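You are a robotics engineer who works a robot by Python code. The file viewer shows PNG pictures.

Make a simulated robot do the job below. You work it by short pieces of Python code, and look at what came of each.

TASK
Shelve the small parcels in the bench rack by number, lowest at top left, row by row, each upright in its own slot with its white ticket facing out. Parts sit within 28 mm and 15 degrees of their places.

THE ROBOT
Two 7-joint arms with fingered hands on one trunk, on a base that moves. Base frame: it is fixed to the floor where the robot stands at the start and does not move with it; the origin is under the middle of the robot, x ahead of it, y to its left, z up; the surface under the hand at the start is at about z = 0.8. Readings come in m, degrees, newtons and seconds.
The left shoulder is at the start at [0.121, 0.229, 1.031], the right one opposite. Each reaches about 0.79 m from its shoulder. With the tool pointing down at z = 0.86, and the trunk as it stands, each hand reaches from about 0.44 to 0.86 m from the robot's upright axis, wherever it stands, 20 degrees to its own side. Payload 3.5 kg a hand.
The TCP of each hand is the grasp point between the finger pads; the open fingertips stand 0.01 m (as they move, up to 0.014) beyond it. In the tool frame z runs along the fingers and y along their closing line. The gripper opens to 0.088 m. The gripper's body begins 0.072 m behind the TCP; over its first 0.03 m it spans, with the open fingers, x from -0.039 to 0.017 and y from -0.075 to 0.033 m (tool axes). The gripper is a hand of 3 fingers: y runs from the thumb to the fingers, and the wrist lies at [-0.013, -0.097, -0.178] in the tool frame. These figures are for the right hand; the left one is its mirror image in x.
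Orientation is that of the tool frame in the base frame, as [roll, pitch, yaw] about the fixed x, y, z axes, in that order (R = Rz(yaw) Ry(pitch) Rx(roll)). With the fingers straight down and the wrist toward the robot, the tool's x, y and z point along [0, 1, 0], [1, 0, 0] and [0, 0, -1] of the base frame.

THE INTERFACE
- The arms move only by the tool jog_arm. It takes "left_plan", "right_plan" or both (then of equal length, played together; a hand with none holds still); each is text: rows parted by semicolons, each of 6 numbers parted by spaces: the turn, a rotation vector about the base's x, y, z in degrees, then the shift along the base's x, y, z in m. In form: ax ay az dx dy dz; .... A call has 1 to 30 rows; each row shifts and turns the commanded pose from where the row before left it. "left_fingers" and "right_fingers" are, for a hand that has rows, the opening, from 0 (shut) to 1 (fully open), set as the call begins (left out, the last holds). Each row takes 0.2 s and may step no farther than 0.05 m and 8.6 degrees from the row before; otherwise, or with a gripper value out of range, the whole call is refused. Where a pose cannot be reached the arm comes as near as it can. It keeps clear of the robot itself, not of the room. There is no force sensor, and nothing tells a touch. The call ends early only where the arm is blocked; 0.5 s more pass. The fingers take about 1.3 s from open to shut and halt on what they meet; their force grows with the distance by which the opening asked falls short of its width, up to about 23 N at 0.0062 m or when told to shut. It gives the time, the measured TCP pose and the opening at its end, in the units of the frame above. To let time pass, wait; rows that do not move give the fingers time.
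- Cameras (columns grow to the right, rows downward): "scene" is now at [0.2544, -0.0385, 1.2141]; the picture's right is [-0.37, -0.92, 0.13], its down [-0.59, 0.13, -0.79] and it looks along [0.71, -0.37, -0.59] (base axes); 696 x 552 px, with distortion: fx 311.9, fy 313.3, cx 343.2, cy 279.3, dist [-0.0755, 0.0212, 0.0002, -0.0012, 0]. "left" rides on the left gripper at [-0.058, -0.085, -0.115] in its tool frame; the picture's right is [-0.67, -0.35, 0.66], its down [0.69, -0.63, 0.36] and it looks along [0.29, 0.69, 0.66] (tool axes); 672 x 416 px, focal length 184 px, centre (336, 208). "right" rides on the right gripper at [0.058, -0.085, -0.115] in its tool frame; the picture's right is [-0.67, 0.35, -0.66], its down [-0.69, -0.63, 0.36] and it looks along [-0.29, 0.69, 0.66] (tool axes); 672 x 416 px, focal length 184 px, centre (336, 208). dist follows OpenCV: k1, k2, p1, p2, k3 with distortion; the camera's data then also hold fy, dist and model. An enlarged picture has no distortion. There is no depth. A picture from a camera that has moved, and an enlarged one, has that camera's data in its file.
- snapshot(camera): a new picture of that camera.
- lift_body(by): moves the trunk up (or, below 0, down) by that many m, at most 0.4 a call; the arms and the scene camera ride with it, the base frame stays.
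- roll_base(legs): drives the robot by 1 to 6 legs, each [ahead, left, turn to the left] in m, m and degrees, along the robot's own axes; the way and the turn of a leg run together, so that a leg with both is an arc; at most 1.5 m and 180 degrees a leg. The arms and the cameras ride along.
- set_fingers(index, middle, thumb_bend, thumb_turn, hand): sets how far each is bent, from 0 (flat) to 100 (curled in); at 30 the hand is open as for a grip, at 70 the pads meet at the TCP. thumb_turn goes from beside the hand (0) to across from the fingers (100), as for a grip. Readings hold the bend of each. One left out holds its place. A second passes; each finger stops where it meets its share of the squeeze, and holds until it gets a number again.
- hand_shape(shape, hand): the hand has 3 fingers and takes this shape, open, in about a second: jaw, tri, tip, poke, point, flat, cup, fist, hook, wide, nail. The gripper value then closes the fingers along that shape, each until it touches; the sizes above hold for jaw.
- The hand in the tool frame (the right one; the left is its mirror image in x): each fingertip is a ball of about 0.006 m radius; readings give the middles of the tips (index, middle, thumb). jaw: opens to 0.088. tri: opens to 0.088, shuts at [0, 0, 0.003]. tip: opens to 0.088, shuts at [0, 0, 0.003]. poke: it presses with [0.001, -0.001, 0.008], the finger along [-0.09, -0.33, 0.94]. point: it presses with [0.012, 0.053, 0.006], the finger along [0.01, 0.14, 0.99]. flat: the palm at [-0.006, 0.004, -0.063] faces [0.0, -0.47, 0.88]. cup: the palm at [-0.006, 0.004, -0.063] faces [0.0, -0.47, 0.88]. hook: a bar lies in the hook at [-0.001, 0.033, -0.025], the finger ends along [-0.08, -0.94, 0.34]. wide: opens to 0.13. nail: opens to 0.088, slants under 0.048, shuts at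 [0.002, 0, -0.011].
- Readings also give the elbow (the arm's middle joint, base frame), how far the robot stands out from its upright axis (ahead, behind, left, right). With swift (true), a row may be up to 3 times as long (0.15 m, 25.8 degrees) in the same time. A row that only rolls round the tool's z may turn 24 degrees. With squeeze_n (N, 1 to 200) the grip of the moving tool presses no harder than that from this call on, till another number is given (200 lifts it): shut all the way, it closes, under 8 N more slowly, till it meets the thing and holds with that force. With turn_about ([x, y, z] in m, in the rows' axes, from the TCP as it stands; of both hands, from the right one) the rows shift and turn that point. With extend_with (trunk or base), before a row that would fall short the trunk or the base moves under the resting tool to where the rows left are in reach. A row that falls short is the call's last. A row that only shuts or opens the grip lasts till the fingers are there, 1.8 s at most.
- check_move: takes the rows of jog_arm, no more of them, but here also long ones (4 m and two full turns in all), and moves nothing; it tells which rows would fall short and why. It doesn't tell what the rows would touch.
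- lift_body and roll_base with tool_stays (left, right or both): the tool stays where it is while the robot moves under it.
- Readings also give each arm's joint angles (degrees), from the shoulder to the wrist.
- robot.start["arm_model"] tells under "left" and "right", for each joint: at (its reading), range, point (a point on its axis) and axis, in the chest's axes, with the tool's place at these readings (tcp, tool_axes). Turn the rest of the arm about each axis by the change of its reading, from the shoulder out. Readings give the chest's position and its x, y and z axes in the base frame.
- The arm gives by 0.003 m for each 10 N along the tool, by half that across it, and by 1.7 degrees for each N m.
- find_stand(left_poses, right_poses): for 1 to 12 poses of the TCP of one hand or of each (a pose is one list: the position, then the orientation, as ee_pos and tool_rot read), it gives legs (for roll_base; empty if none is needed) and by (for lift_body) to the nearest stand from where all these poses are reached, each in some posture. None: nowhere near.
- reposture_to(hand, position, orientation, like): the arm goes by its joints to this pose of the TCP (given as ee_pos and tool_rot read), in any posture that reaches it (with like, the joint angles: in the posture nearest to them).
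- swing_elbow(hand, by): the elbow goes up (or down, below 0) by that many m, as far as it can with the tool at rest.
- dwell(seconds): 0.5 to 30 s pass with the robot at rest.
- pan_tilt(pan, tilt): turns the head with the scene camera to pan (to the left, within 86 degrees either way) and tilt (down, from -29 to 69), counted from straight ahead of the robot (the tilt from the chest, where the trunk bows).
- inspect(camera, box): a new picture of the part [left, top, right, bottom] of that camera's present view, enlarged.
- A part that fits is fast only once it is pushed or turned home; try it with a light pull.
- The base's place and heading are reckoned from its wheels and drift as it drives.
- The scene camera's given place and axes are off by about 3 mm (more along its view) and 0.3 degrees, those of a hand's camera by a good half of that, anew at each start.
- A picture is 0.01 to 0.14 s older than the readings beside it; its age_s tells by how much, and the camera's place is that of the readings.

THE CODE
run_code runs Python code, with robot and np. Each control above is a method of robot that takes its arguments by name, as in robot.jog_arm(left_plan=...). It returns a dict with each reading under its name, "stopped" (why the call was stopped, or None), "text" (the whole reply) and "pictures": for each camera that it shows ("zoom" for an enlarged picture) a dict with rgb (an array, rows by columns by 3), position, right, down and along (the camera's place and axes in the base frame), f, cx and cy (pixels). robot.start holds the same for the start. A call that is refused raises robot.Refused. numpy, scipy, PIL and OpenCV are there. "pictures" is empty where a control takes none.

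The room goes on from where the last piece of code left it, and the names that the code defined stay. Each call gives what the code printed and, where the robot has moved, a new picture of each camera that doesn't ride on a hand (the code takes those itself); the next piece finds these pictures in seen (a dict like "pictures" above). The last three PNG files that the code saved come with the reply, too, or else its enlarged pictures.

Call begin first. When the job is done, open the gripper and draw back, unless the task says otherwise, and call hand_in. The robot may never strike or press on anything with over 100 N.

Request:
begin()

```text
The code runs in /workdir/runs/start0.
clock: 0.0
left_ee_pos: [0.4051, 0.0304, 1.231]
left_tool_rot: [179.9, 0.0, 90.0]
left_width: 0.0878
left_shape: jaw
left_bend: [30.0, 30.0, 30.0, 97.0]
left_fingertips: [[-0.0053, 0.0489, 0.0021], [0.0085, 0.0502, 0.0025], [-0.0002, -0.0502, 0.0009]]
left_joint angles: [170.0, 53.8, -84.4, 89.0, 158.6, -126.0, 116.8]
left_elbow: [0.2544, 0.3051, 1.2892]
right_ee_pos: [0.3916, -0.4039, 1.1998]
right_tool_rot: [180.0, -0.1, 90.0]
right_width: 0.0875
right_shape: jaw
right_bend: [30.0, 30.0, 30.0, 97.0]
right_fingertips: [[0.0055, 0.0489, 0.0017], [-0.0089, 0.0499, 0.0022], [0.0001, -0.0502, 0.0006]]
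right_joint angles: [19.2, 115.0, 60.3, 89.8, 162.8, -143.0, 81.4]
right_elbow: [0.1545, -0.5036, 1.1382]
trunk travel left (down, up): [-0.1, 0.355]
robot x, y, heading: [-0.0023, -0.0038, -0.2]
stands out: [0.468, 0.241, 0.362, 0.569]
chest position: [0.0704, -0.0009, 1.0088]
chest axes: [[0.9448, 0.0004, -0.3276], [0.0, 1.0, 0.0013], [0.3276, -0.0012, 0.9448]]
head pan, tilt: [-23.4, 19.1]
at 0 s; pictures: scene
```

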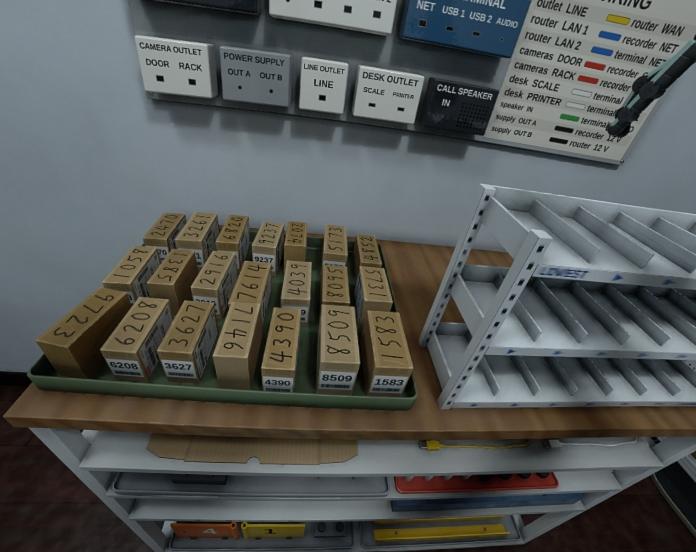

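```python
import numpy as np, cv2, json
from PIL import Image
print(robot.start.keys())
print(robot.start['text'] if 'text' in robot.start else '')
print(robot.start['arm_model'])
p=robot.start['pictures']['scene']
print({k:v for k,v in p.items() if k!='rgb'})
r=robot.inspect(camera='scene',box=[20,190,430,430])
print(r['text'])
print({k:v for k,v in r['pictures']['zoom'].items() if k!='rgb'}, r['pictures']['zoom']['rgb'].shape)
```

```text
dict_keys(['stopped', 'text', 'clock', 'left_ee_pos', 'left_tool_rot', 'left_width', 'left_shape', 'left_bend', 'left_fingertips', 'left_joint angles', 'left_elbow', 'right_ee_pos', 'right_tool_rot', 'right_width', 'right_shape', 'right_bend', 'right_fingertips', 'right_joint angles', 'right_elbow', 'trunk travel left (down, up)', 'robot x, y, heading', 'stands out', 'chest position', 'chest axes', 'head pan, tilt', 'pictures', 'arm_model'])
clock: 0.0
left_ee_pos: [0.4051, 0.0304, 1.231]
left_tool_rot: [179.9, 0.0, 90.0]
left_width: 0.0878
left_shape: jaw
left_bend: [30.0, 30.0, 30.0, 97.0]
left_fingertips: [[-0.0053, 0.0489, 0.0021], [0.0085, 0.0502, 0.0025], [-0.0002, -0.0502, 0.0009]]
left_joint angles: [170.0, 53.8, -84.4, 89.0, 158.6, -126.0, 116.8]
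left_elbow: [0.2544, 0.3051, 1.2892]
right_ee_pos: [0.3916, -0.4039, 1.1998]
right_tool_rot: [180.0, -0.1, 90.0]
right_width: 0.0875
right_shape: jaw
right_bend: [30.0, 30.0, 30.0, 97.0]
right_fingertips: [[0.0055, 0.0489, 0.0017], [-0.0089, 0.0499, 0.0022], [0.0001, -0.0502, 0.0006]]
right_joint angles: [19.2, 115.0, 60.3, 89.8, 162.8, -143.0, 81.4]
right_elbow: [0.1545, -0.5036, 1.1382]
trunk travel left (down, up): [-0.1, 0.355]
robot x, y, heading: [-0.0023, -0.0038, -0.2]
stands out: [0.468, 0.241, 0.362, 0.569]
chest position: [0.0704, -0.0009, 1.0088]
chest axes: [[0.9448, 0.0004, -0.3276], [0.0, 1.0, 0.0013], [0.3276, -0.0012, 0.9448]]
head pan, tilt: [-23.4, 19.1]
{'left': {'at': [170.01, 53.78, -84.36, 89.03, 158.59, -125.99, 116.82], 'range': [[-66.0, 170.0], [-23.0, 147.0], [-147.0, 147.0], [2.0, 144.0], [-164.0, 164.0], [-164.0, 164.0], [-172.0, 172.0]], 'point': [[0.0364, 0.1743, 0.0002], [0.0398, 0.23, 0.0379], [0.0521, 0.2605, 0.122], [0.0809, 0.3043, 0.3282], [0.0855, 0.229, 0.3874], [0.0868, 0.0473, 0.4565], [0.1326, 0.0472, 0.4259]], 'axis': [[0.0006, -0.9557, -0.2944], [-0.9854, -0.0506, 0.1624], [-0.1363, -0.3368, -0.9317], [0.9907, -0.0421, -0.1297], [-0.0068, 0.9348, -0.3552], [-0.8451, 0.39, -0.3657], [-0.8316, 0.0012, 0.5554]], 'slides': [False, False, False, False, False, False, False], 'tcp': [0.2369, 0.0343, 0.3206], 'tool_axes': [[0.0, 1.0, -0.0021], [0.944, 0.0007, 0.3299], [0.3299, -0.002, -0.944]]}, 'right': {'at': [19.22, 115.04, 60.3, 89.8, 162.83, -142.99, 81.36], 'range': [[-66.0, 170.0], [-23.0, 147.0], [-147.0, 147.0], [2.0, 144.0], [-164.0, 164.0], [-164.0, 164.0], [-172.0, 172.0]], 'point': [[0.0363, -0.1717, 0.0006], [0.0428, -0.2388, 0.0017], [0.0386, -0.3208, 0.0394], [0.034, -0.5005, 0.1532], [0.0492, -0.4902, 0.2473], [0.0845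, -0.4126, 0.422], [0.1302, -0.4126, 0.3915]], 'axis': [[-0.0014, -0.955, 0.2967], [-0.9432, -0.0973, -0.3176], [-0.0467, -0.9078, 0.4169], [-0.9822, 0.1177, 0.1461], [0.1815, 0.3995, 0.8986], [0.8913, -0.1299, 0.4343], [0.8316, -0.0013, -0.5554]], 'slides': [False, False, False, False, False, False, False], 'tcp': [0.2346, -0.4002, 0.2861], 'tool_axes': [[0.0006, 1.0, -0.0015], [0.944, -0.0001, 0.3299], [0.3299, -0.0016, -0.944]]}}
{'position': array([ 0.2544, -0.0385,  1.2141]), 'right': array([-0.3747, -0.9182,  0.1287]), 'down': array([-0.5938,  0.131 , -0.7939]), 'along': array([ 0.7121, -0.3739, -0.5943]), 'f': 311.9, 'cx': 343.2, 'cy': 279.3, 'fy': 313.3, 'dist': array([-0.0755,  0.0212,  0.0002, -0.0012,  0.    ]), 'model': 'radial', 'age_s': 0.027}
1.61 times; it has an f, cx and cy of its own
{'position': array([ 0.2544, -0.0385,  1.2141]), 'right': array([-0.3747, -0.9182,  0.1287]), 'down': array([-0.5938,  0.131 , -0.7939]), 'along': array([ 0.7121, -0.3739, -0.5943]), 'f': 501.2, 'cx': 553.0, 'cy': 221.9, 'age_s': 0.027} (549, 696, 3)
at 0 s; pictures: 002_zoom.png
```

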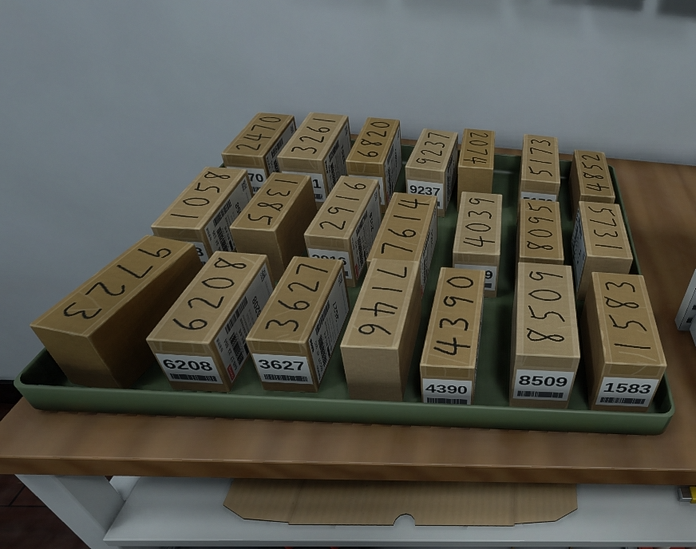

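```python
import pickle
PICS={}
def save(name,p):
    Image.fromarray(p['rgb']).save(name+'.png'); PICS[name]=p
save('s0',robot.start['pictures']['scene'])
r=robot.pan_tilt(pan=-50,tilt=19)
print(r['text'])
save('s1',r['pictures']['scene'])
r=robot.pan_tilt(pan=-80,tilt=19)
save('s2',r['pictures']['scene'])
r=robot.pan_tilt(pan=20,tilt=25)
save('s3',r['pictures']['scene'])
```

```text
clock: 1.3
left_ee_pos: [0.405, 0.0309, 1.2306]
left_tool_rot: [-180.0, -0.1, 90.0]
left_width: 0.0878
left_shape: jaw
left_bend: [30.0, 30.0, 30.0, 97.0]
left_fingertips: [[-0.0053, 0.0489, 0.0021], [0.0085, 0.0502, 0.0025], [-0.0002, -0.0502, 0.0009]]
left_joint angles: [170.0, 53.8, -84.4, 89.1, 158.7, -126.0, 116.8]
left_elbow: [0.2544, 0.3051, 1.2892]
right_ee_pos: [0.3915, -0.4043, 1.2]
right_tool_rot: [-179.9, -0.1, 90.0]
right_width: 0.0875
right_shape: jaw
right_bend: [30.0, 30.0, 30.0, 97.0]
right_fingertips: [[0.0055, 0.0489, 0.0017], [-0.0089, 0.0499, 0.0022], [0.0001, -0.0502, 0.0006]]
right_joint angles: [19.2, 115.1, 60.3, 89.7, 163.0, -143.1, 81.4]
right_elbow: [0.1545, -0.5036, 1.1382]
trunk travel left (down, up): [-0.1, 0.355]
robot x, y, heading: [-0.0023, -0.0038, -0.2]
stands out: [0.468, 0.241, 0.362, 0.569]
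chest position: [0.0704, -0.0009, 1.0088]
chest axes: [[0.9448, 0.0004, -0.3276], [0.0, 1.0, 0.0013], [0.3276, -0.0012, 0.9448]]
head pan, tilt: [-49.9, 19.1]
Traceback (most recent call last):
  File "code2", line 9, in <module>
    save('s1',r['pictures']['scene'])
              ~~~~~~~~~~~~~^^^^^^^^^
KeyError: 'scene'
at 1 s; pictures: scene, s0.png
```

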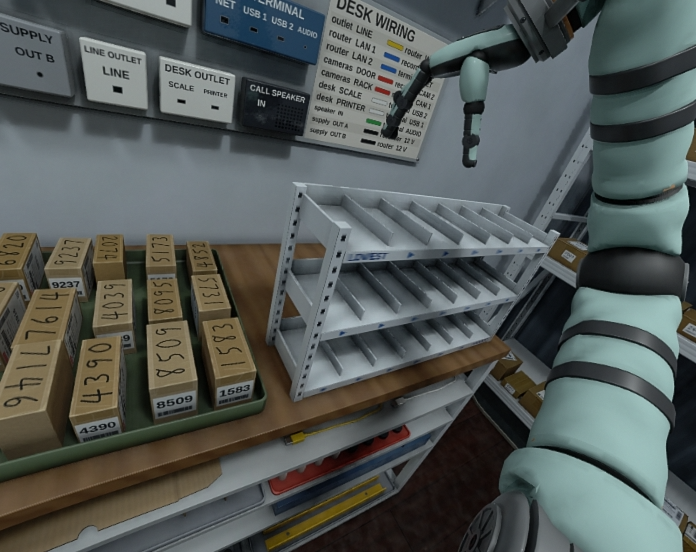

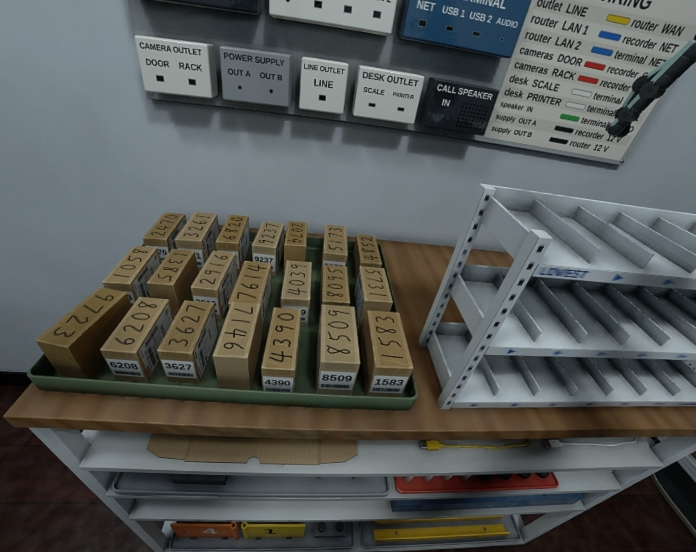

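```python
def snap(cam,name=None):
    r=robot.snapshot(camera=cam); p=r['pictures'][cam]
    if name: save(name,p)
    return p
def zoom(cam,box,name=None):
    r=robot.inspect(camera=cam,box=[int(b) for b in box]); p=r['pictures']['zoom']
    if name: save(name,p)
    return p
def meta(p): return {k:v for k,v in p.items() if k!='rgb'}
PICS['s1']=seen['scene']; print(meta(seen['scene']))
p=zoom('scene',[250,160,580,420],'z1')
print(meta(p))
print(meta(snap('left','l1')));print(meta(snap('right','r1')))
```

```text
{'position': array([ 0.2303, -0.0729,  1.2225]), 'right': array([-0.7232, -0.6438,  0.2499]), 'down': array([-0.5084,  0.2514, -0.8236]), 'along': array([ 0.4675, -0.7227, -0.5091]), 'f': 311.9, 'cx': 343.2, 'cy': 279.3, 'fy': 313.3, 'dist': array([-0.0755,  0.0212,  0.0002, -0.0012,  0.    ]), 'model': 'radial', 'age_s': 0.031}
{'position': array([ 0.2303, -0.0729,  1.2225]), 'right': array([-0.7232, -0.6438,  0.2499]), 'down': array([-0.5084,  0.2514, -0.8236]), 'along': array([ 0.4675, -0.7227, -0.5091]), 'f': 628.3, 'cx': 191.8, 'cy': 251.6, 'age_s': 0.031}
{'position': array([ 0.3207, -0.0266,  1.3466]), 'right': array([-0.3488, -0.6702, -0.6551]), 'down': array([-0.6308,  0.6849, -0.3649]), 'along': array([ 0.6931,  0.286 , -0.6617]), 'f': 184.4, 'cx': 336.0, 'cy': 208.0, 'age_s': 0.056}
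{'position': array([ 0.3049, -0.3468,  1.3132]), 'right': array([ 0.351 , -0.6713,  0.6528]), 'down': array([-0.6292, -0.6854, -0.3666]), 'along': array([ 0.6935, -0.2821, -0.6629]), 'f': 184.4, 'cx': 336.0, 'cy': 208.0, 'age_s': 0.042}
at 1 s; pictures: z1.png, l1.png, r1.png
```

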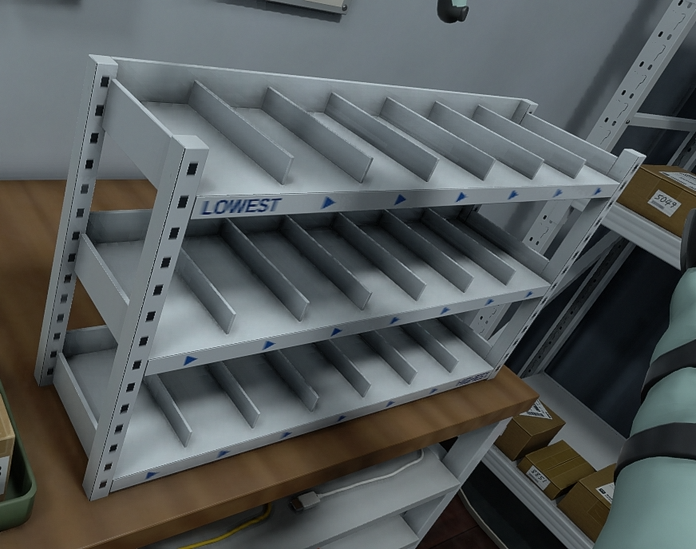

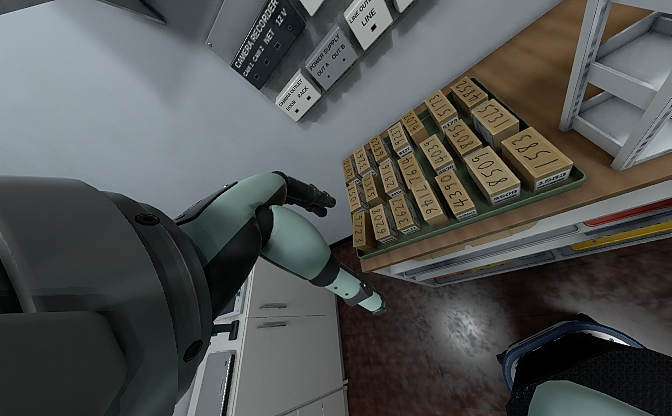

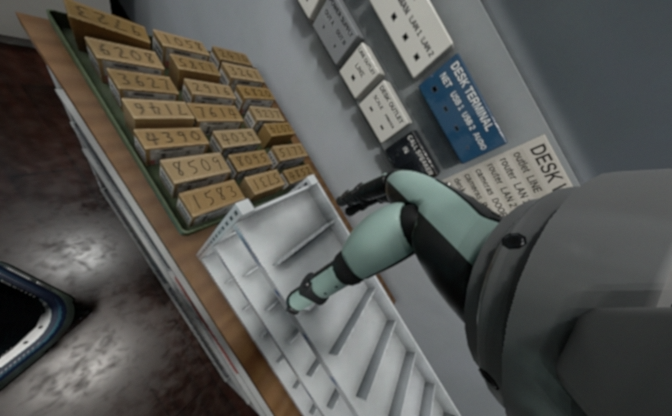

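```python
from scipy.spatial.transform import Rotation as Rot
def ray(p,u,v):
    f=p['f']; fy=p.get('fy',f)
    if 'dist' in p and p['dist'] is not None:
        K=np.array([[f,0,p['cx']],[0,fy,p['cy']],[0,0,1.]])
        x,y=cv2.undistortPointsIter(np.array([[[u,v]]],float),K,np.array(p['dist'],float),None,None,(cv2.TERM_CRITERIA_COUNT,50,0)).ravel() if hasattr(cv2,'undistortPointsIter') else cv2.undistortPoints(np.array([[[u,v]]],float),K,np.array(p['dist'],float)).ravel()
    else:
        x=(u-p['cx'])/f; y=(v-p['cy'])/fy
    d=x*np.array(p['right'])+y*np.array(p['down'])+np.array(p['along'])
    return np.array(p['position']),d/np.linalg.norm(d)
def hit(p,u,v,val,ax=2):
    o,d=ray(p,u,v); return o+d*(val-o[ax])/d[ax]
def proj(p,X):
    X=np.atleast_2d(X)-np.array(p['position'])
    z=X@p['along']; x=X@p['right']/z; y=X@p['down']/z
    if 'dist' in p and p['dist'] is not None:
        k1,k2,p1,p2,k3=p['dist']; r2=x*x+y*y; s=1+k1*r2+k2*r2**2+k3*r2**3
        x,y=x*s+2*p1*x*y+p2*(r2+2*x*x), y*s+p1*(r2+2*y*y)+2*p2*x*y
    return np.stack([p['f']*x+p['cx'],p.get('fy',p['f'])*y+p['cy']],-1)
def tri(obs):
    A=np.zeros((3,3));b=np.zeros(3);R=[]
    for p,u,v in obs:
        o,d=ray(p,u,v);M=np.eye(3)-np.outer(d,d);A+=M;b+=M@o;R.append((o,M))
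    X=np.linalg.solve(A,b)
    return X,[float(np.linalg.norm(M@(X-o))) for o,M in R]
np.set_printoptions(precision=4,suppress=True,linewidth=160)
r=robot.pan_tilt(pan=0,tilt=25)
p=snap('scene'); PICS['s4']=p; print(meta(p))
print(hit(PICS['s0'],5,418,0.8),hit(PICS['s0'],600,432,0.8),hit(PICS['s0'],440,408,0.8),hit(PICS['s0'],421,346,0.8),hit(PICS['s1'],508,350,0.8))
```

```text
{'position': array([ 0.2574, -0.0014,  1.2029]), 'right': array([ 0.0009, -1.    , -0.0016]), 'down': array([-0.6968,  0.0005, -0.7172]), 'along': array([ 0.7172,  0.0018, -0.6968]), 'f': 311.9, 'cx': 343.2, 'cy': 279.3, 'fy': 313.3, 'dist': array([-0.0755,  0.0212,  0.0002, -0.0012,  0.    ]), 'model': 'radial', 'age_s': 0.037}
[0.5747 0.2389 0.8   ] [ 0.2904 -0.5535  0.8   ] [ 0.4154 -0.3236  0.8   ] [ 0.5316 -0.3647  0.8   ] [ 0.1986 -0.8321  0.8   ]
at 3 s; pictures: scene
```

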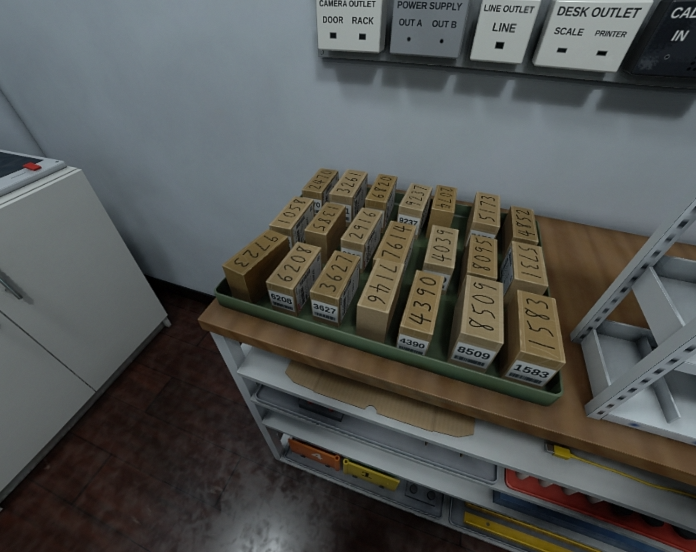

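```python
zoom('scene',[280,150,430,270],'z2')
zoom('scene',[400,165,560,295],'z3')
zoom('scene',[210,220,400,370],'z4')
```

```text
at 3 s; pictures: z2.png, z3.png, z4.png
```

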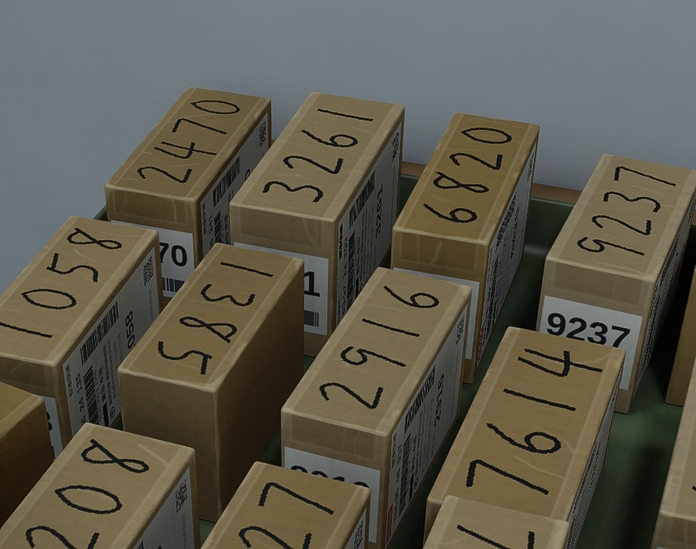

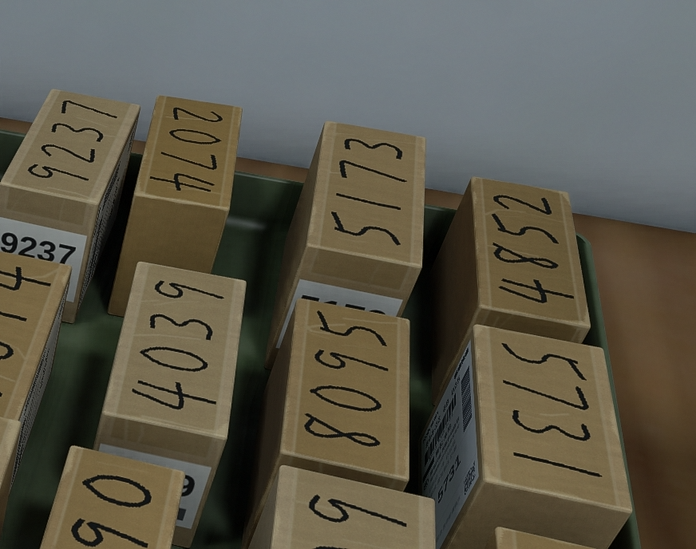

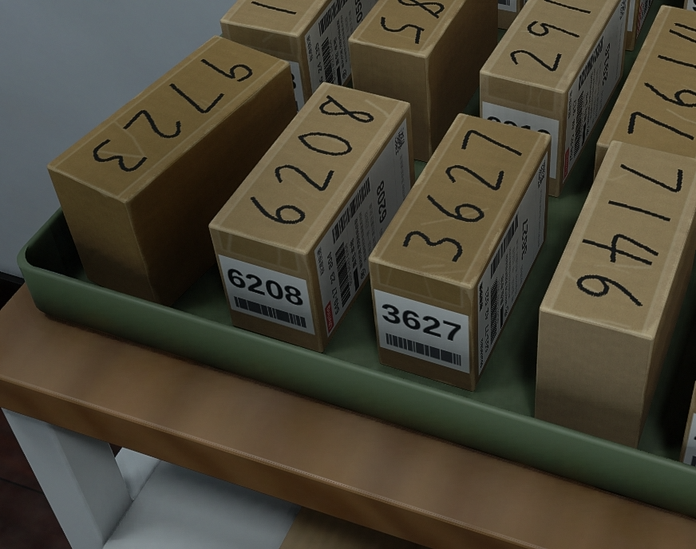

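```python
zoom('scene',[380,250,590,416],'z5')
zoom('scene',[540,190,696,460],'z6')
```

```text
at 3 s; pictures: z5.png, z6.png
```

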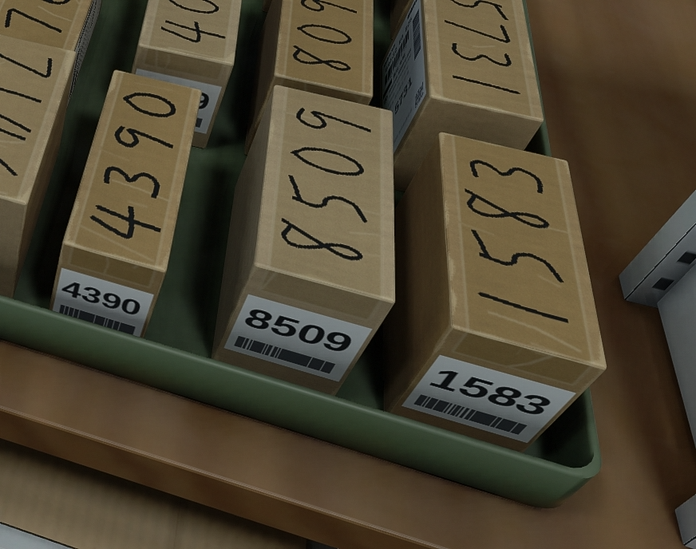

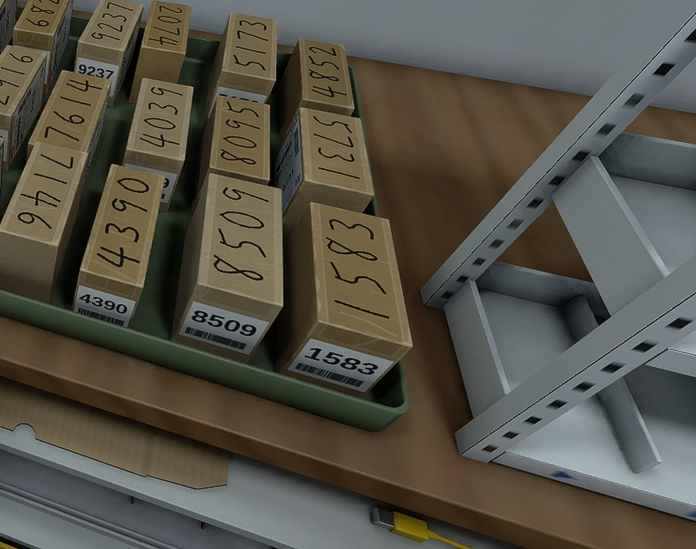

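```python
def vert_h(p,bot,top,z0):
    B=hit(p,*bot,z0); o,d=ray(p,*top)
    t=((B-o)[:2]@d[:2])/(d[:2]@d[:2]); T=o+t*d
    return B,T
z4=PICS['z4'];z5=PICS['z5'];z1=PICS['z1'];z6=PICS['z6']
for b,t in [((380,362),(370,258)),((473,391),(474,288)),((322,352),(307,256)),((232,324),(208,226))]:
    print(vert_h(z4,b,t,0.803))
for c in [(459,114),(549,135),(474,288),(370,258)]: print(hit(z4,*c,0.868))
# rack
print('rack')
print(tri([(PICS['s0'],440,408),(PICS['s1'],293,399),(PICS['s4'],586,414)]))
print(tri([(PICS['s0'],421,345),(PICS['s1'],267,344),(PICS['s4'],571,338)]))
print(vert_h(z1,(90,500),(184,148),0.8))
print(vert_h(z1,(37,384),(97,63),0.8))
print(vert_h(z1,(493,378),(638,156),0.8))
```

```text
(array([0.5753, 0.0486, 0.803 ]), array([0.5754, 0.048 , 0.8706]))
(array([0.5591, 0.0065, 0.803 ]), array([0.5591, 0.0054, 0.8703]))
(array([0.581 , 0.0753, 0.803 ]), array([0.5811, 0.075 , 0.8658]))
(array([0.5977, 0.119 , 0.803 ]), array([0.5977, 0.1189, 0.867 ]))
[0.6717 0.0136 0.868 ]
[ 0.6563 -0.0282  0.868 ]
[0.5612 0.0054 0.868 ]
[0.5779 0.0484 0.868 ]
rack
(array([ 0.4159, -0.3233,  0.8021]), [0.0014872486123685793, 0.002491545880645166, 0.0010176921108776254])
(array([ 0.5268, -0.3551,  0.8134]), [0.0020045727129541354, 0.0008907551810172277, 0.0011950011340342355])
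(array([ 0.4155, -0.3234,  0.8   ]), array([ 0.4158, -0.3232,  1.0979]))
(array([ 0.536 , -0.3631,  0.8   ]), array([ 0.5342, -0.365 ,  1.0977]))
(array([ 0.2444, -0.8195,  0.8   ]), array([ 0.2495, -0.8194,  1.0961]))
at 3 s; pictures: none, as the robot has not moved
```

```python
import time
th=np.arctan2(-(0.4155-0.2444),(0.8195-0.3234)); print(np.degrees(th))
U=np.array([np.cos(th),np.sin(th),0]);V=np.array([-np.sin(th),np.cos(th),0]);Z=np.array([0,0,1.])
RB=np.stack([U,V,Z],1)
def hitn(p,u,v,n,val):
    o,d=ray(p,u,v); return o+d*(val-o@n)/(d@n)
uf=np.array([0.4155,-0.3234,0.8])@U; print('uf',uf)
for nm,c in [('top lip up',(203,196)),('top lip low',(197,221)),('top lip up R',(618,183)),('mid up',(148,362)),('mid low',(144,378)),('mid up R',(549,287)),('low up',(112,480)),('low low',(110,492))]:
    print(nm,hitn(z1,*c,U,uf+0.002)@RB)
for c in [(282,183),(362,184),(428,181),(484,178),(533,175),(575,173)]:
    print('div',hit(z1,*c,1.055)@RB)
am=robot.start['arm_model']
def fk(side,q,full=False):
    m=am[side];R=np.eye(3);t=np.zeros(3);pts=[]
    for i in range(7):
        a=np.array(m['axis'][i]);a=a/np.linalg.norm(a);p=np.array(m['point'][i])
        pts.append(R@p+t)
        Ri=Rot.from_rotvec(a*np.radians(q[i]-m['at'][i])).as_matrix()
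        t=R@(p-Ri@p)+t;R=R@Ri
    T=np.array(m['tool_axes']).T
    if full: return R@np.array(m['tcp'])+t,R@T,np.array(pts)
    return R@np.array(m['tcp'])+t,R@T
C=np.array(robot.start['chest axes']).T;c0=np.array(robot.start['chest position'])
P,R,pts=fk('right',am['right']['at'],True);print(C@P+c0,C@R,pts@C.T+c0)
```

```text
-19.02880932504767
uf 0.4982373803232586
top lip up [ 0.5002 -0.1926  1.0671]
top lip low [ 0.5002 -0.1936  1.0502]
top lip up R [ 0.5002 -0.6824  1.0678]
mid up [ 0.5002 -0.1881  0.9386]
mid low [ 0.5002 -0.1886  0.9235]
mid up R [ 0.5002 -0.6857  0.9384]
low up [ 0.5002 -0.1867  0.8148]
low low [ 0.5002 -0.1881  0.7994]
div [ 0.5347 -0.2822  1.055 ]
div [ 0.531  -0.3581  1.055 ]
div [ 0.5336 -0.4384  1.055 ]
div [ 0.5371 -0.5205  1.055 ]
div [ 0.5415 -0.6063  1.055 ]
div [ 0.5446 -0.6904  1.055 ]
[ 0.3858 -0.4013  1.2017] [[ 0.0001  1.      0.0024]
 [ 1.     -0.0001 -0.0003]
 [-0.0003  0.0024 -1.    ]] [[ 0.1049 -0.1726  0.9973]
 [ 0.1114 -0.2397  0.9961]
 [ 0.1198 -0.3217  1.033 ]
 [ 0.1527 -0.5016  1.1418]
 [ 0.1979 -0.4914  1.2257]
 [ 0.2885 -0.414   1.3793]
 [ 0.3217 -0.4139  1.3355]]
at 3 s; pictures: none, as the robot has not moved
```

```python
from scipy.optimize import least_squares
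def fkJ(side,q):
    m=AM[side];R=np.eye(3);t=np.zeros(3);pts=np.zeros((7,3));axs=np.zeros((7,3))
    for i in range(7):
        a=m['axis'][i];p=m['point'][i]
        pts[i]=R@p+t;axs[i]=R@a
        an=np.radians(q[i]-m['at'][i]);K=m['K'][i]
        Ri=np.eye(3)+np.sin(an)*K+(1-np.cos(an))*m['K2'][i]
        t=R@(p-Ri@p)+t;R=R@Ri
    P=R@m['tcp']+t
    J=np.vstack([np.cross(axs,P-pts).T,axs.T])
    return P,R@m['T'],J,pts
AM={}
for s in ('left','right'):
    m=am[s];ax=np.array(m['axis']);ax/=np.linalg.norm(ax,axis=1)[:,None]
    K=[np.array([[0,-a[2],a[1]],[a[2],0,-a[0]],[-a[1],a[0],0]]) for a in ax]
    AM[s]=dict(axis=ax,point=np.array(m['point']),at=np.array(m['at']),K=K,K2=[k@k for k in K],tcp=np.array(m['tcp']),T=Rot.from_matrix(np.array(m['tool_axes']).T).as_matrix(),lo=np.array(m['range'])[:,0],hi=np.array(m['range'])[:,1])
def ik(side,P,R,q0,it=60,marg=3,qref=None):
    q=np.array(q0,float);m=AM[side];W=np.array([1,1,1,.25,.25,.25])
    for k in range(it):
        p,r,J,_=fkJ(side,q)
        e=np.r_[P-p,cv2.Rodrigues(R@r.T)[0].ravel()]*W
        if np.linalg.norm(e)<2e-4: return q,True
        Jw=J*W[:,None]
        free=np.ones(7,bool)
        for _ in range(3):
            Jf=Jw*free
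            dq=np.degrees(Jf.T@np.linalg.solve(Jf@Jf.T+1e-4*np.eye(6),e))
            bad=((q<=m['lo']+marg+1e-6)&(dq<0))|((q>=m['hi']-marg-1e-6)&(dq>0))
            if not bad.any(): break
            free&=~bad
        dq*=min(1,20/(np.abs(dq).max()+1e-9))
        q=np.clip(q+dq,m['lo']+marg,m['hi']-marg)
    return q,False
def Rgrip(a,yaw=0,side='right'):
    a=np.radians(a);z=np.array([np.cos(a),0,-np.sin(a)]);x=np.array([np.sin(a),0,np.cos(a)])
    if side=='left': x=-x
    return Rot.from_euler('z',yaw,degrees=True).as_matrix()@np.stack([x,np.cross(z,x),z],1)
rng=np.random.default_rng(0)
def sols(side,P,R,n=30,C=C,c0=c0):
    out=[];m=AM[side]
    for i in range(n):
        q,ok=ik(side,C.T@(P-c0),C.T@R,rng.uniform(m['lo'],m['hi']))
        if ok: out.append(q)
    return out
t0=time.time()
for P in ([0.54,-0.25,0.86],[0.54,-0.25,1.11]):
    S=sols('right',np.array(P),Rgrip(25),25)
    for q in S:
        pts=fkJ('right',q)[3]@C.T+c0
        print(P,q.round(0),pts[3].round(2),pts[5].round(2))
print(time.time()-t0)
```

```text
[0.54, -0.25, 0.86] [  40.   30.  -25.  135.   27. -151. -169.] [ 0.26 -0.35  0.76] [ 0.37 -0.15  0.92]
[0.54, -0.25, 0.86] [  36.   20.  -19.  135.    8. -135.  169.] [ 0.23 -0.31  0.73] [ 0.37 -0.15  0.92]
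[0.54, -0.25, 0.86] [  43.   35.  -29.  135.   40. -161. -155.] [ 0.27 -0.37  0.77] [ 0.37 -0.15  0.92]
[0.54, -0.25, 0.86] [  29.  -20.   -1.  134.   96.   87. -113.] [ 0.17 -0.12  0.72] [ 0.37 -0.15  0.92]
[0.54, -0.25, 0.86] [ 122.   60. -121.  136.  161.  143.  -15.] [ 0.38 -0.38  1.11] [ 0.37 -0.15  0.92]
[0.54, -0.25, 0.86] [ 29. -20.  -1. 134. -33. -87. 118.] [ 0.17 -0.12  0.72] [ 0.37 -0.15  0.92]
[0.54, -0.25, 0.86] [  40.   31.  -26.  135.   28. -151. -168.] [ 0.26 -0.36  0.76] [ 0.37 -0.15  0.92]
[0.54, -0.25, 0.86] [  36.   20.  -19.  135.    7. -135.  169.] [ 0.23 -0.31  0.73] [ 0.37 -0.15  0.92]
[0.54, -0.25, 0.86] [  39.   28.  -24.  135.   84.  147. -113.] [ 0.25 -0.34  0.75] [ 0.37 -0.15  0.92]
[0.54, -0.25, 0.86] [  32.    5.  -12.  134.  -12. -116.  146.] [ 0.21 -0.24  0.71] [ 0.37 -0.15  0.92]
[0.54, -0.25, 0.86] [ 29. -20.  -1. 134. -33. -87. 118.] [ 0.17 -0.12  0.72] [ 0.37 -0.15  0.92]
[0.54, -0.25, 1.11] [ 164.   75. -117.  130. -161.  129.  -40.] [ 0.26 -0.41  1.23] [ 0.37 -0.15  1.17]
[0.54, -0.25, 1.11] [ -19.  142.   69.  122. -161.  129.  -47.] [ 0.25 -0.41  1.2 ] [ 0.37 -0.15  1.17]
[0.54, -0.25, 1.11] [  87.  -13.   16.  129.  -22. -130.  107.] [ 0.37 -0.09  0.89] [ 0.37 -0.15  1.17]
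[0.54, -0.25, 1.11] [  84.    1.    7.  129.   10. -159.  137.] [ 0.4  -0.16  0.89] [ 0.37 -0.15  1.17]
[0.54, -0.25, 1.11] [  84.    0.    8.  129.    7. -157.  134.] [ 0.4  -0.15  0.89] [ 0.37 -0.15  1.17]
[0.54, -0.25, 1.11] [  89.  -20.   21.  129.  -32. -119.   97.] [ 0.35 -0.06  0.9 ] [ 0.37 -0.15  1.17]
[0.54, -0.25, 1.11] [ -10.  144.   59.  122.  111. -121. -137.] [ 0.23 -0.4   1.22] [ 0.37 -0.15  1.17]
[0.54, -0.25, 1.11] [  87.  -14.   17.  129.   65.  128. -166.] [ 0.37 -0.09  0.89] [ 0.37 -0.15  1.17]
[0.54, -0.25, 1.11] [ 167.   74. -121.  130. -158.  125.  -37.] [ 0.25 -0.4   1.24] [ 0.37 -0.15  1.17]
[0.54, -0.25, 1.11] [  84.    1.    7.  129.   11. -160.  138.] [ 0.4  -0.16  0.89] [ 0.37 -0.15  1.17]
[0.54, -0.25, 1.11] [-52. 141. 105. 122. 160. 161. -81.] [ 0.29 -0.43  1.14] [ 0.37 -0.15  1.17]
[0.54, -0.25, 1.11] [  89.  -19.   21.  129.   67.  120. -163.] [ 0.36 -0.06  0.9 ] [ 0.37 -0.15  1.17]
[0.54, -0.25, 1.11] [ -11.  144.   59.  122. -153.  121.  -40.] [ 0.23 -0.4   1.22] [ 0.37 -0.15  1.17]
[0.54, -0.25, 1.11] [ 166.   74. -120.  130. -158.  126.  -38.] [ 0.25 -0.41  1.24] [ 0.37 -0.15  1.17]
0.8115017414093018
at 3 s; pictures: none, as the robot has not moved
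```

```python
robot.pan_tilt(pan=70,tilt=30); snap('scene','s5')
robot.pan_tilt(pan=-80,tilt=45); snap('scene','s6')
robot.pan_tilt(pan=0,tilt=65); PICS['s7']=snap('scene')
```

```text
at 9 s; pictures: scene, s5.png, s6.png
```

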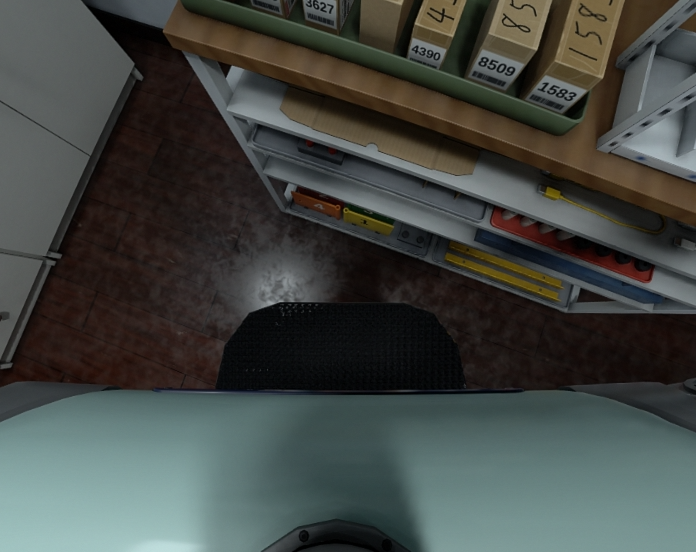

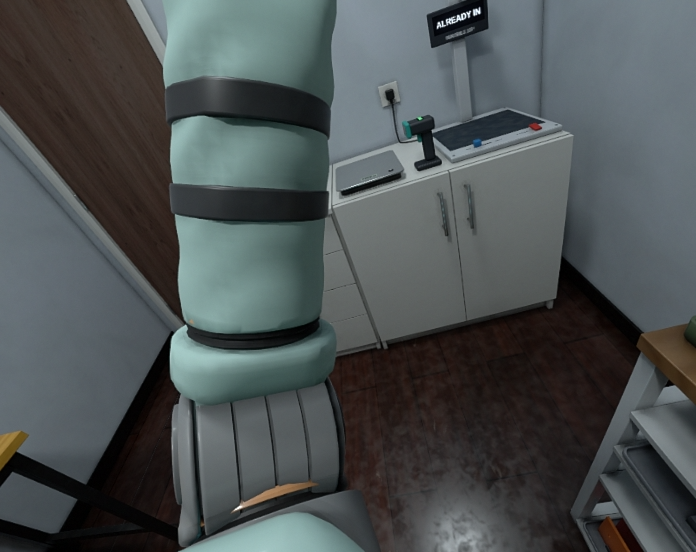

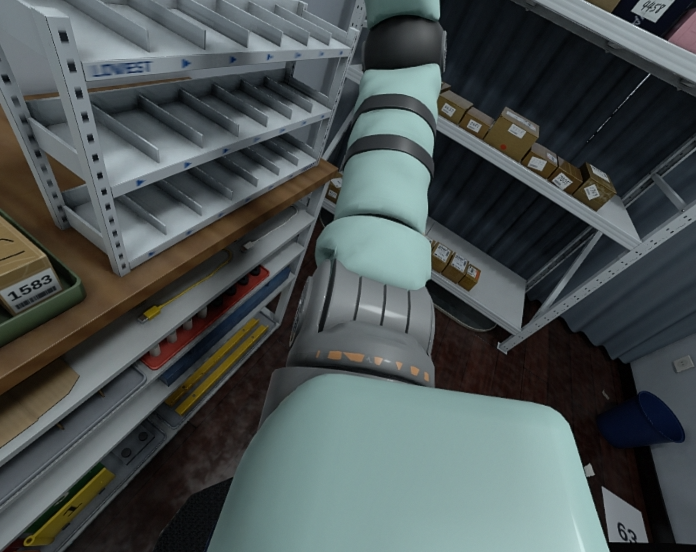

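```python
for nm,pp,c in [('cab',PICS['s5'],(551,307)),('cab',PICS['s5'],(383,347)),('shelf foot',PICS['s6'],(503,350)),('bench foot R',PICS['s6'],(272,335)),('bench foot L',PICS['s7'],(287,212)),('bin',PICS['s6'],(610,425)),('mat',PICS['s6'],(480,330))]:
    print(nm,hit(pp,*c,0)@RB)
print('yellow table',hit(PICS['s5'],27,435,0.8)@RB)
def Rg(a,side,flip,yaw=0):
    R=Rgrip(a,yaw,side)
    return R@np.diag([-1,-1,1.]) if flip else R
def okq(side,q,ub):
    pts=fkJ(side,q)[3]@C.T+c0
    e=pts[3]; s=-1 if side=='right' else 1
    if e[1]*s<0.24 and e[0]<0.30: return False
    if e[0]>ub-0.08 and e[2]<0.95: return False
    return True
t0=time.time()
for flip in (0,1):
  for (u,z) in [(0.54,0.86),(0.54,0.99),(0.54,1.12),(0.76,0.86)]:
    row=[]
    for v in np.arange(0.3,-0.81,-0.1):
        S=[q for q in sols('right',np.array([u,v,z]),Rg(25,'right',flip),14) if okq('right',q,0.463)]
        row.append(int(min([abs(q[5]) for q in S])) if S else 0)
    print(flip,u,z,row)
print(np.arange(0.3,-0.81,-0.1),time.time()-t0)
```

```text
cab [0.8361 1.1873 0.    ]
cab [0.0125 1.2035 0.    ]
shelf foot [-0.5827 -1.4474  0.    ]
bench foot R [ 0.469  -0.6759  0.    ]
bench foot L [0.483  0.3963 0.    ]
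bin [-1.3039 -1.4295  0.    ]
mat [-0.419  -1.4809  0.    ]
yellow table [-0.7013  0.4873  0.8   ]
0 0.54 0.86 [0, 0, 128, 138, 131, 137, 110, 59, 72, 54, 37, 8]
0 0.54 0.99 [0, 0, 146, 0, 108, 106, 106, 45, 57, 44, 19, 2]
0 0.54 1.12 [0, 0, 0, 0, 137, 128, 100, 84, 72, 57, 13, 26]
0 0.76 0.86 [0, 0, 0, 86, 84, 69, 51, 13, 20, 19, 0, 0]
1 0.54 0.86 [45, 79, 83, 65, 42, 23, 3, 29, 79, 76, 0, 0]
1 0.54 0.99 [76, 78, 81, 42, 25, 8, 14, 36, 65, 83, 0, 0]
1 0.54 1.12 [45, 71, 59, 0, 14, 15, 32, 54, 71, 103, 0, 0]
1 0.76 0.86 [0, 0, 17, 18, 8, 11, 23, 45, 0, 0, 0, 0]
[ 0.3  0.2  0.1 -0.  -0.1 -0.2 -0.3 -0.4 -0.5 -0.6 -0.7 -0.8] 21.954289436340332
at 9 s; pictures: none, as the robot has not moved
```

```python
ST={}
def upd(r):
    global ST
    if 'right_ee_pos' in r: ST=r
    if r.get('stopped'): print('STOPPED:',r['stopped'])
    return r
def pose(side,r=None):
    r=r or ST
    return np.array(r[side+'_ee_pos']),Rot.from_euler('xyz',r[side+'_tool_rot'],degrees=True).as_matrix()
r=upd(robot.roll_base(legs=[[0,0,-18.8],[0,0.25,0]]))
print(r['text'])
r=upd(robot.pan_tilt(pan=0,tilt=25))
```

```text
clock: 12.4
left_ee_pos: [0.4709, 0.1254, 1.2312]
left_tool_rot: [-179.9, -0.1, 70.8]
left_width: 0.0878
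left_shape: jaw
left_bend: [30.0, 30.0, 30.0, 97.0]
left_fingertips: [[-0.0053, 0.0489, 0.0021], [0.0085, 0.0502, 0.0025], [-0.0002, -0.0502, 0.0009]]
left_joint angles: [170.0, 53.7, -84.4, 89.0, 158.7, -126.0, 116.8]
left_elbow: [0.4189, 0.4341, 1.2913]
right_ee_pos: [0.3159, -0.2803, 1.1982]
right_tool_rot: [-179.9, -0.3, 70.9]
right_width: 0.0876
right_shape: jaw
right_bend: [30.0, 30.0, 30.0, 97.0]
right_fingertips: [[0.0055, 0.0489, 0.0017], [-0.0089, 0.0499, 0.0022], [0.0001, -0.0502, 0.0006]]
right_joint angles: [19.2, 115.0, 60.3, 89.7, 162.9, -143.1, 81.4]
right_elbow: [0.0593, -0.2958, 1.1423]
trunk travel left (down, up): [-0.099, 0.355]
robot x, y, heading: [0.082, 0.2335, -19.1]
stands out: [0.468, 0.264, 0.359, 0.571]
chest position: [0.1467, 0.2052, 1.0091]
chest axes: [[0.8932, -0.308, -0.3276], [0.3272, 0.945, 0.0036], [0.3084, -0.1104, 0.9448]]
head pan, tilt: [0.1, 65.1]
at 14 s; pictures: scene
```

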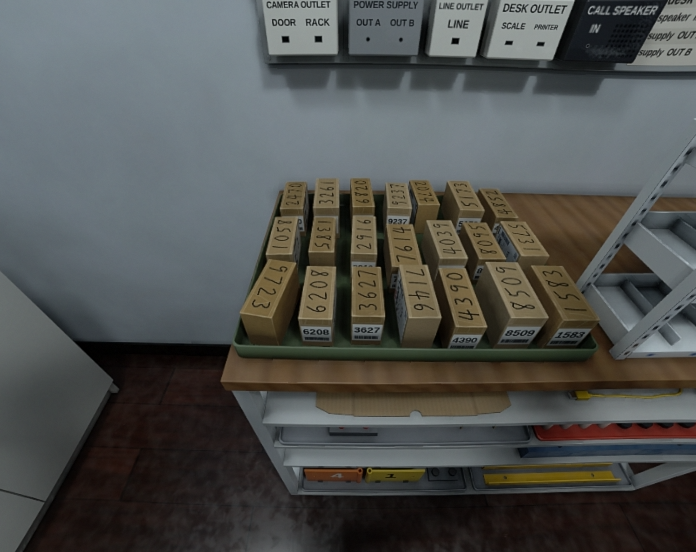

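```python
PICS['t0']=seen['scene']
def Rz(d): return Rot.from_euler('z',d,degrees=True).as_matrix()
def rob(r=None):
    x,y,h=(r or ST)['robot x, y, heading']; return np.array([x,y,0]),Rz(h)
def rows_to(P0,R0,way,ds=0.04,da=7):
    rows=[]
    for w in way:
        P,R=w[0],w[1]; d=w[2] if len(w)>2 else ds
        rv=np.degrees(Rot.from_matrix(R@R0.T).as_rotvec()); dp=np.array(P)-P0
        n=int(max(1,np.ceil(np.linalg.norm(dp)/d-1e-6),np.ceil(np.linalg.norm(rv)/da-1e-6)))
        rows+=[np.r_[rv/n,dp/n]]*n; P0,R0=np.array(P),R
    return rows
def txt(rows): return '; '.join(' '.join('%.5f'%x for x in r) for r in rows)
def chest(r=None):
    r=r or ST; return np.array(r['chest position']),np.array(r['chest axes']).T
for P in ([0.45,-0.05,1.0],[0.54,0.1,0.86],[0.54,-0.35,0.86],[0.54,-0.05,1.12],[0.54,-0.35,1.12],[0.76,0.1,0.86]):
    S=[q for q in sols('right',np.array(P),Rg(30,'right',1),40) if okq('right',q,0.463)]
    S.sort(key=lambda q:(round(q[0]/20),q[5]))
    last=None
    for q in S:
        if last is not None and np.abs(q-last).max()<30: continue
        last=q
        pts=fkJ('right',q)[3]@C.T+c0
        print(P,q.round(0),pts[3].round(2),pts[5].round(2))
```

```text
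[0.54, 0.1, 0.86] [ 60.   8. -38. 116.  35. -89. -17.] [ 0.33 -0.21  0.78] [0.39 0.   0.96]
[0.54, 0.1, 0.86] [ 59.   6. -37. 115. 161.  90. 108.] [ 0.32 -0.21  0.78] [0.39 0.   0.96]
[0.54, 0.1, 0.86] [118.  36. -97. 117.  34. -67.  51.] [ 0.43 -0.26  1.07] [0.39 0.   0.96]
[0.54, -0.35, 0.86] [-63. 107.  60. 113.  11.  18.  -2.] [ 0.15 -0.53  1.09] [ 0.39 -0.45  0.96]
[0.54, -0.35, 0.86] [ -16.   99.   20.  116.  161.  -19. -135.] [ 0.13 -0.54  1.04] [ 0.39 -0.45  0.96]
[0.54, -0.35, 0.86] [-10. 143. -18. 116.  68.  54. -58.] [ 0.23 -0.43  1.2 ] [ 0.39 -0.45  0.96]
[0.54, -0.35, 0.86] [  3.  77.  18. 117. 119. -40. -92.] [ 0.12 -0.54  0.93] [ 0.39 -0.45  0.96]
[0.54, -0.35, 0.86] [  7. 123. -20. 117.  51.  29. -39.] [ 0.18 -0.5   1.14] [ 0.39 -0.45  0.96]
[0.54, -0.35, 0.86] [  9.  65.  21. 118. -97.  55.  67.] [ 0.13 -0.52  0.87] [ 0.39 -0.45  0.96]
[0.54, -0.35, 0.86] [ 15.  54.  25. 118. 109. -71. -77.] [ 0.14 -0.48  0.82] [ 0.39 -0.45  0.96]
[0.54, -0.35, 0.86] [  16.  120.  -25.  118. -123.  -25.  161.] [ 0.17 -0.51  1.13] [ 0.39 -0.45  0.96]
[0.54, -0.35, 0.86] [ 20. 118. -29. 118.  41.  24. -29.] [ 0.16 -0.51  1.12] [ 0.39 -0.45  0.96]
[0.54, -0.35, 0.86] [  14.   56.   24.  118. -107.   68.   65.] [ 0.14 -0.49  0.83] [ 0.39 -0.45  0.96]
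[0.54, -0.35, 0.86] [  27.   35.   34.  119. -133.  100.   50.] [ 0.19 -0.41  0.76] [ 0.39 -0.45  0.96]
[0.54, -0.35, 0.86] [  49.   10.   55.  120.  125. -156.  -45.] [ 0.29 -0.28  0.75] [ 0.39 -0.45  0.96]
[0.54, -0.35, 0.86] [ 49. 115. -55. 120.  28.  20. -17.] [ 0.16 -0.52  1.11] [ 0.39 -0.45  0.96]
[0.54, -0.35, 0.86] [ 84. 114. -89. 121.  17.  19.  -9.] [ 0.15 -0.52  1.1 ] [ 0.39 -0.45  0.96]
[0.54, -0.35, 0.86] [ 128.   17.  132.  120.   55.  157. -104.] [ 0.42 -0.2   1.1 ] [ 0.39 -0.45  0.96]
[0.54, -0.35, 0.86] [ 141.  117. -144.  119.   -9.   18.   12.] [ 0.14 -0.53  1.07] [ 0.39 -0.45  0.96]
[0.54, -0.05, 1.12] [-28. 143.  83. 111.  98. -42. -10.] [ 0.27 -0.4   1.19] [ 0.39 -0.15  1.22]
[0.54, -0.05, 1.12] [  97.   49.  -23.  120.   95. -102.    2.] [ 0.41 -0.36  1.02] [ 0.39 -0.15  1.22]
[0.54, -0.05, 1.12] [ 106.   61.  -37.  120. -135.   85.  132.] [ 0.38 -0.39  1.07] [ 0.39 -0.15  1.22]
[0.54, -0.05, 1.12] [115.  68. -50. 121.  94. -73.   0.] [ 0.35 -0.41  1.11] [ 0.39 -0.15  1.22]
[0.54, -0.05, 1.12] [ 127.   73.  -66.  121. -120.   61.  147.] [ 0.33 -0.42  1.15] [ 0.39 -0.15  1.22]
[0.54, -0.05, 1.12] [153.  75. -98. 121.  90. -42.  -1.] [ 0.28 -0.41  1.21] [ 0.39 -0.15  1.22]
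[0.54, -0.05, 1.12] [ 163.   74. -112.  121. -108.   34.  161.] [ 0.26 -0.4   1.24] [ 0.39 -0.15  1.22]
[0.54, -0.35, 1.12] [-63. 106. 107. 100. 150. -56. -80.] [ 0.14 -0.52  1.11] [ 0.39 -0.45  1.22]
[0.54, -0.35, 1.12] [-63. 106. 108. 100. -60.  56.  70.] [ 0.14 -0.52  1.11] [ 0.39 -0.45  1.22]
[0.54, -0.35, 1.12] [-27. 106.  75. 100. 149. -59. -76.] [ 0.15 -0.52  1.09] [ 0.39 -0.45  1.22]
[0.54, -0.35, 1.12] [ 26.  99.  30. 102. -75.  68.  77.] [ 0.17 -0.53  1.06] [ 0.39 -0.45  1.22]
[0.54, -0.35, 1.12] [  40.  143.  -24.  103. -147.  -49. -130.] [ 0.11 -0.43  1.23] [ 0.39 -0.45  1.22]
[0.54, -0.35, 1.12] [  70.   56.   32.  105.  134. -135.  -23.] [ 0.34 -0.44  0.94] [ 0.39 -0.45  1.22]
[0.54, -0.35, 1.12] [ 52. 131. -23. 104. -18.  47.  46.] [ 0.11 -0.48  1.18] [ 0.39 -0.45  1.22]
[0.54, -0.35, 1.12] [  54.   78.   24.  104. -107.   96.   76.] [ 0.25 -0.51  0.98] [ 0.39 -0.45  1.22]
[0.54, -0.35, 1.12] [ 73. 121. -34. 105. -42.  51.  62.] [ 0.12 -0.51  1.14] [ 0.39 -0.45  1.22]
[0.54, -0.35, 1.12] [  73.   52.   34.  105. -158.  145.   48.] [ 0.35 -0.43  0.94] [ 0.39 -0.45  1.22]
[0.54, -0.35, 1.12] [ 156.   15.  108.  107.   -2. -161. -112.] [ 0.34 -0.17  1.24] [ 0.39 -0.45  1.22]
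[0.54, -0.35, 1.12] [159.  17. 111. 107.  41. 150. -66.] [ 0.32 -0.17  1.25] [ 0.39 -0.45  1.22]
[0.76, 0.1, 0.86] [ 80.  -9.   4.  58.  33. -59. -73.] [ 0.37 -0.11  0.87] [0.61 0.   0.96]
[0.76, 0.1, 0.86] [104.  24. -78.  59.  57. -27. -20.] [ 0.43 -0.22  0.99] [0.61 0.   0.96]
[0.76, 0.1, 0.86] [  96.   21.  -62.   59. -142.   35.  130.] [ 0.43 -0.22  0.95] [0.61 0.   0.96]
[0.76, 0.1, 0.86] [111.  25. -93.  59.  53. -19.  -7.] [ 0.43 -0.21  1.02] [0.61 0.   0.96]
[0.76, 0.1, 0.86] [ 121.   22. -114.   59.   30.  -11.   32.] [ 0.43 -0.19  1.07] [0.61 0.   0.96]
[0.76, 0.1, 0.86] [ 122.   22. -116.   59. -161.   10. -145.] [ 0.43 -0.18  1.07] [0.61 0.   0.96]
[0.76, 0.1, 0.86] [ 133.   12. -144.   58.  -40.  -15.  135.] [ 0.4  -0.13  1.1 ] [0.61 0.   0.96]
at 14 s; pictures: none, as the robot has not moved
```

```python
def relpose(P,R):
    b,Rb=rob(); return b+Rb@np.array(P,float),Rb@R
PL,RL=pose('left')
rowsL=rows_to(PL,RL,[(relpose([0.40,0.40,1.20],RL)[0],RL)],ds=0.045)
print(robot.check_move(left_plan=txt(rowsL))['text'])
PR,RR=pose('right')
rowsR=rows_to(PR,RR,[relpose([0.44,-0.15,1.15],Rg(75,'right',1)),relpose([0.48,-0.05,1.05],Rg(30,'right',1))],ds=0.045,da=8)
print(len(rowsR));print(robot.check_move(right_plan=txt(rowsR))['text'])
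```

```text
every row is in reach
left fingertips at the last pose, as now bent (base frame): [[0.634, 0.461, 1.2], [0.64, 0.474, 1.199], [0.542, 0.498, 1.201]]
18
every row is in reach
right fingertips at the last pose, as now bent (base frame): [[0.534, 0.078, 1.045], [0.542, 0.076, 1.057], [0.503, -0.016, 1.05]]
at 14 s; pictures: scene
```

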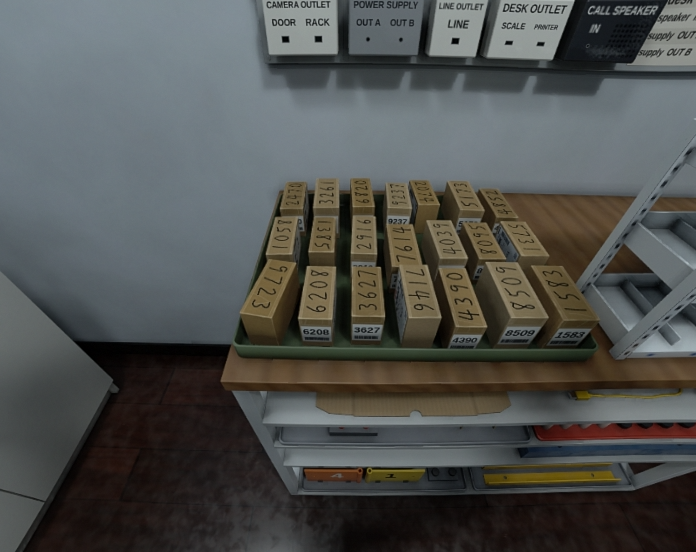

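```python
r=upd(robot.jog_arm(left_plan=txt(rowsL)))
r=upd(robot.jog_arm(right_plan=txt(rowsR)))
print(r['text'])
snap('right','r2');snap('left','l2')
```

```text
clock: 21.3
left_ee_pos: [0.5912, 0.4817, 1.203]
left_tool_rot: [-179.9, 0.0, 70.9]
left_width: 0.0878
left_shape: jaw
left_bend: [30.0, 30.0, 30.0, 97.0]
left_fingertips: [[-0.0053, 0.0489, 0.0021], [0.0085, 0.0502, 0.0025], [-0.0002, -0.0502, 0.0009]]
left_joint angles: [153.8, 106.2, -72.7, 96.3, 162.4, -146.9, 85.7]
left_elbow: [0.4068, 0.6549, 1.141]
right_ee_pos: [0.5199, 0.0311, 1.0505]
right_tool_rot: [179.6, 59.8, 160.2]
right_width: 0.0875
right_shape: jaw
right_bend: [30.0, 30.0, 30.0, 97.0]
right_fingertips: [[0.0055, 0.0489, 0.0017], [-0.0089, 0.0499, 0.0022], [0.0001, -0.0502, 0.0006]]
right_joint angles: [-46.2, 139.7, 99.6, 132.0, 77.1, -55.0, 15.7]
right_elbow: [0.2043, -0.2617, 1.1542]
right joints allow a turn about the tool's z of: [50.0, -40.0]
trunk travel left (down, up): [-0.099, 0.355]
robot x, y, heading: [0.0819, 0.2333, -19.1]
stands out: [0.499, 0.264, 0.57, 0.491]
chest position: [0.1476, 0.209, 1.0104]
chest axes: [[0.8934, -0.3096, -0.3255], [0.3272, 0.945, -0.0008], [0.3078, -0.1057, 0.9456]]
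head pan, tilt: [0.1, 25.1]
at 21 s; pictures: scene, r2.png, l2.png
```

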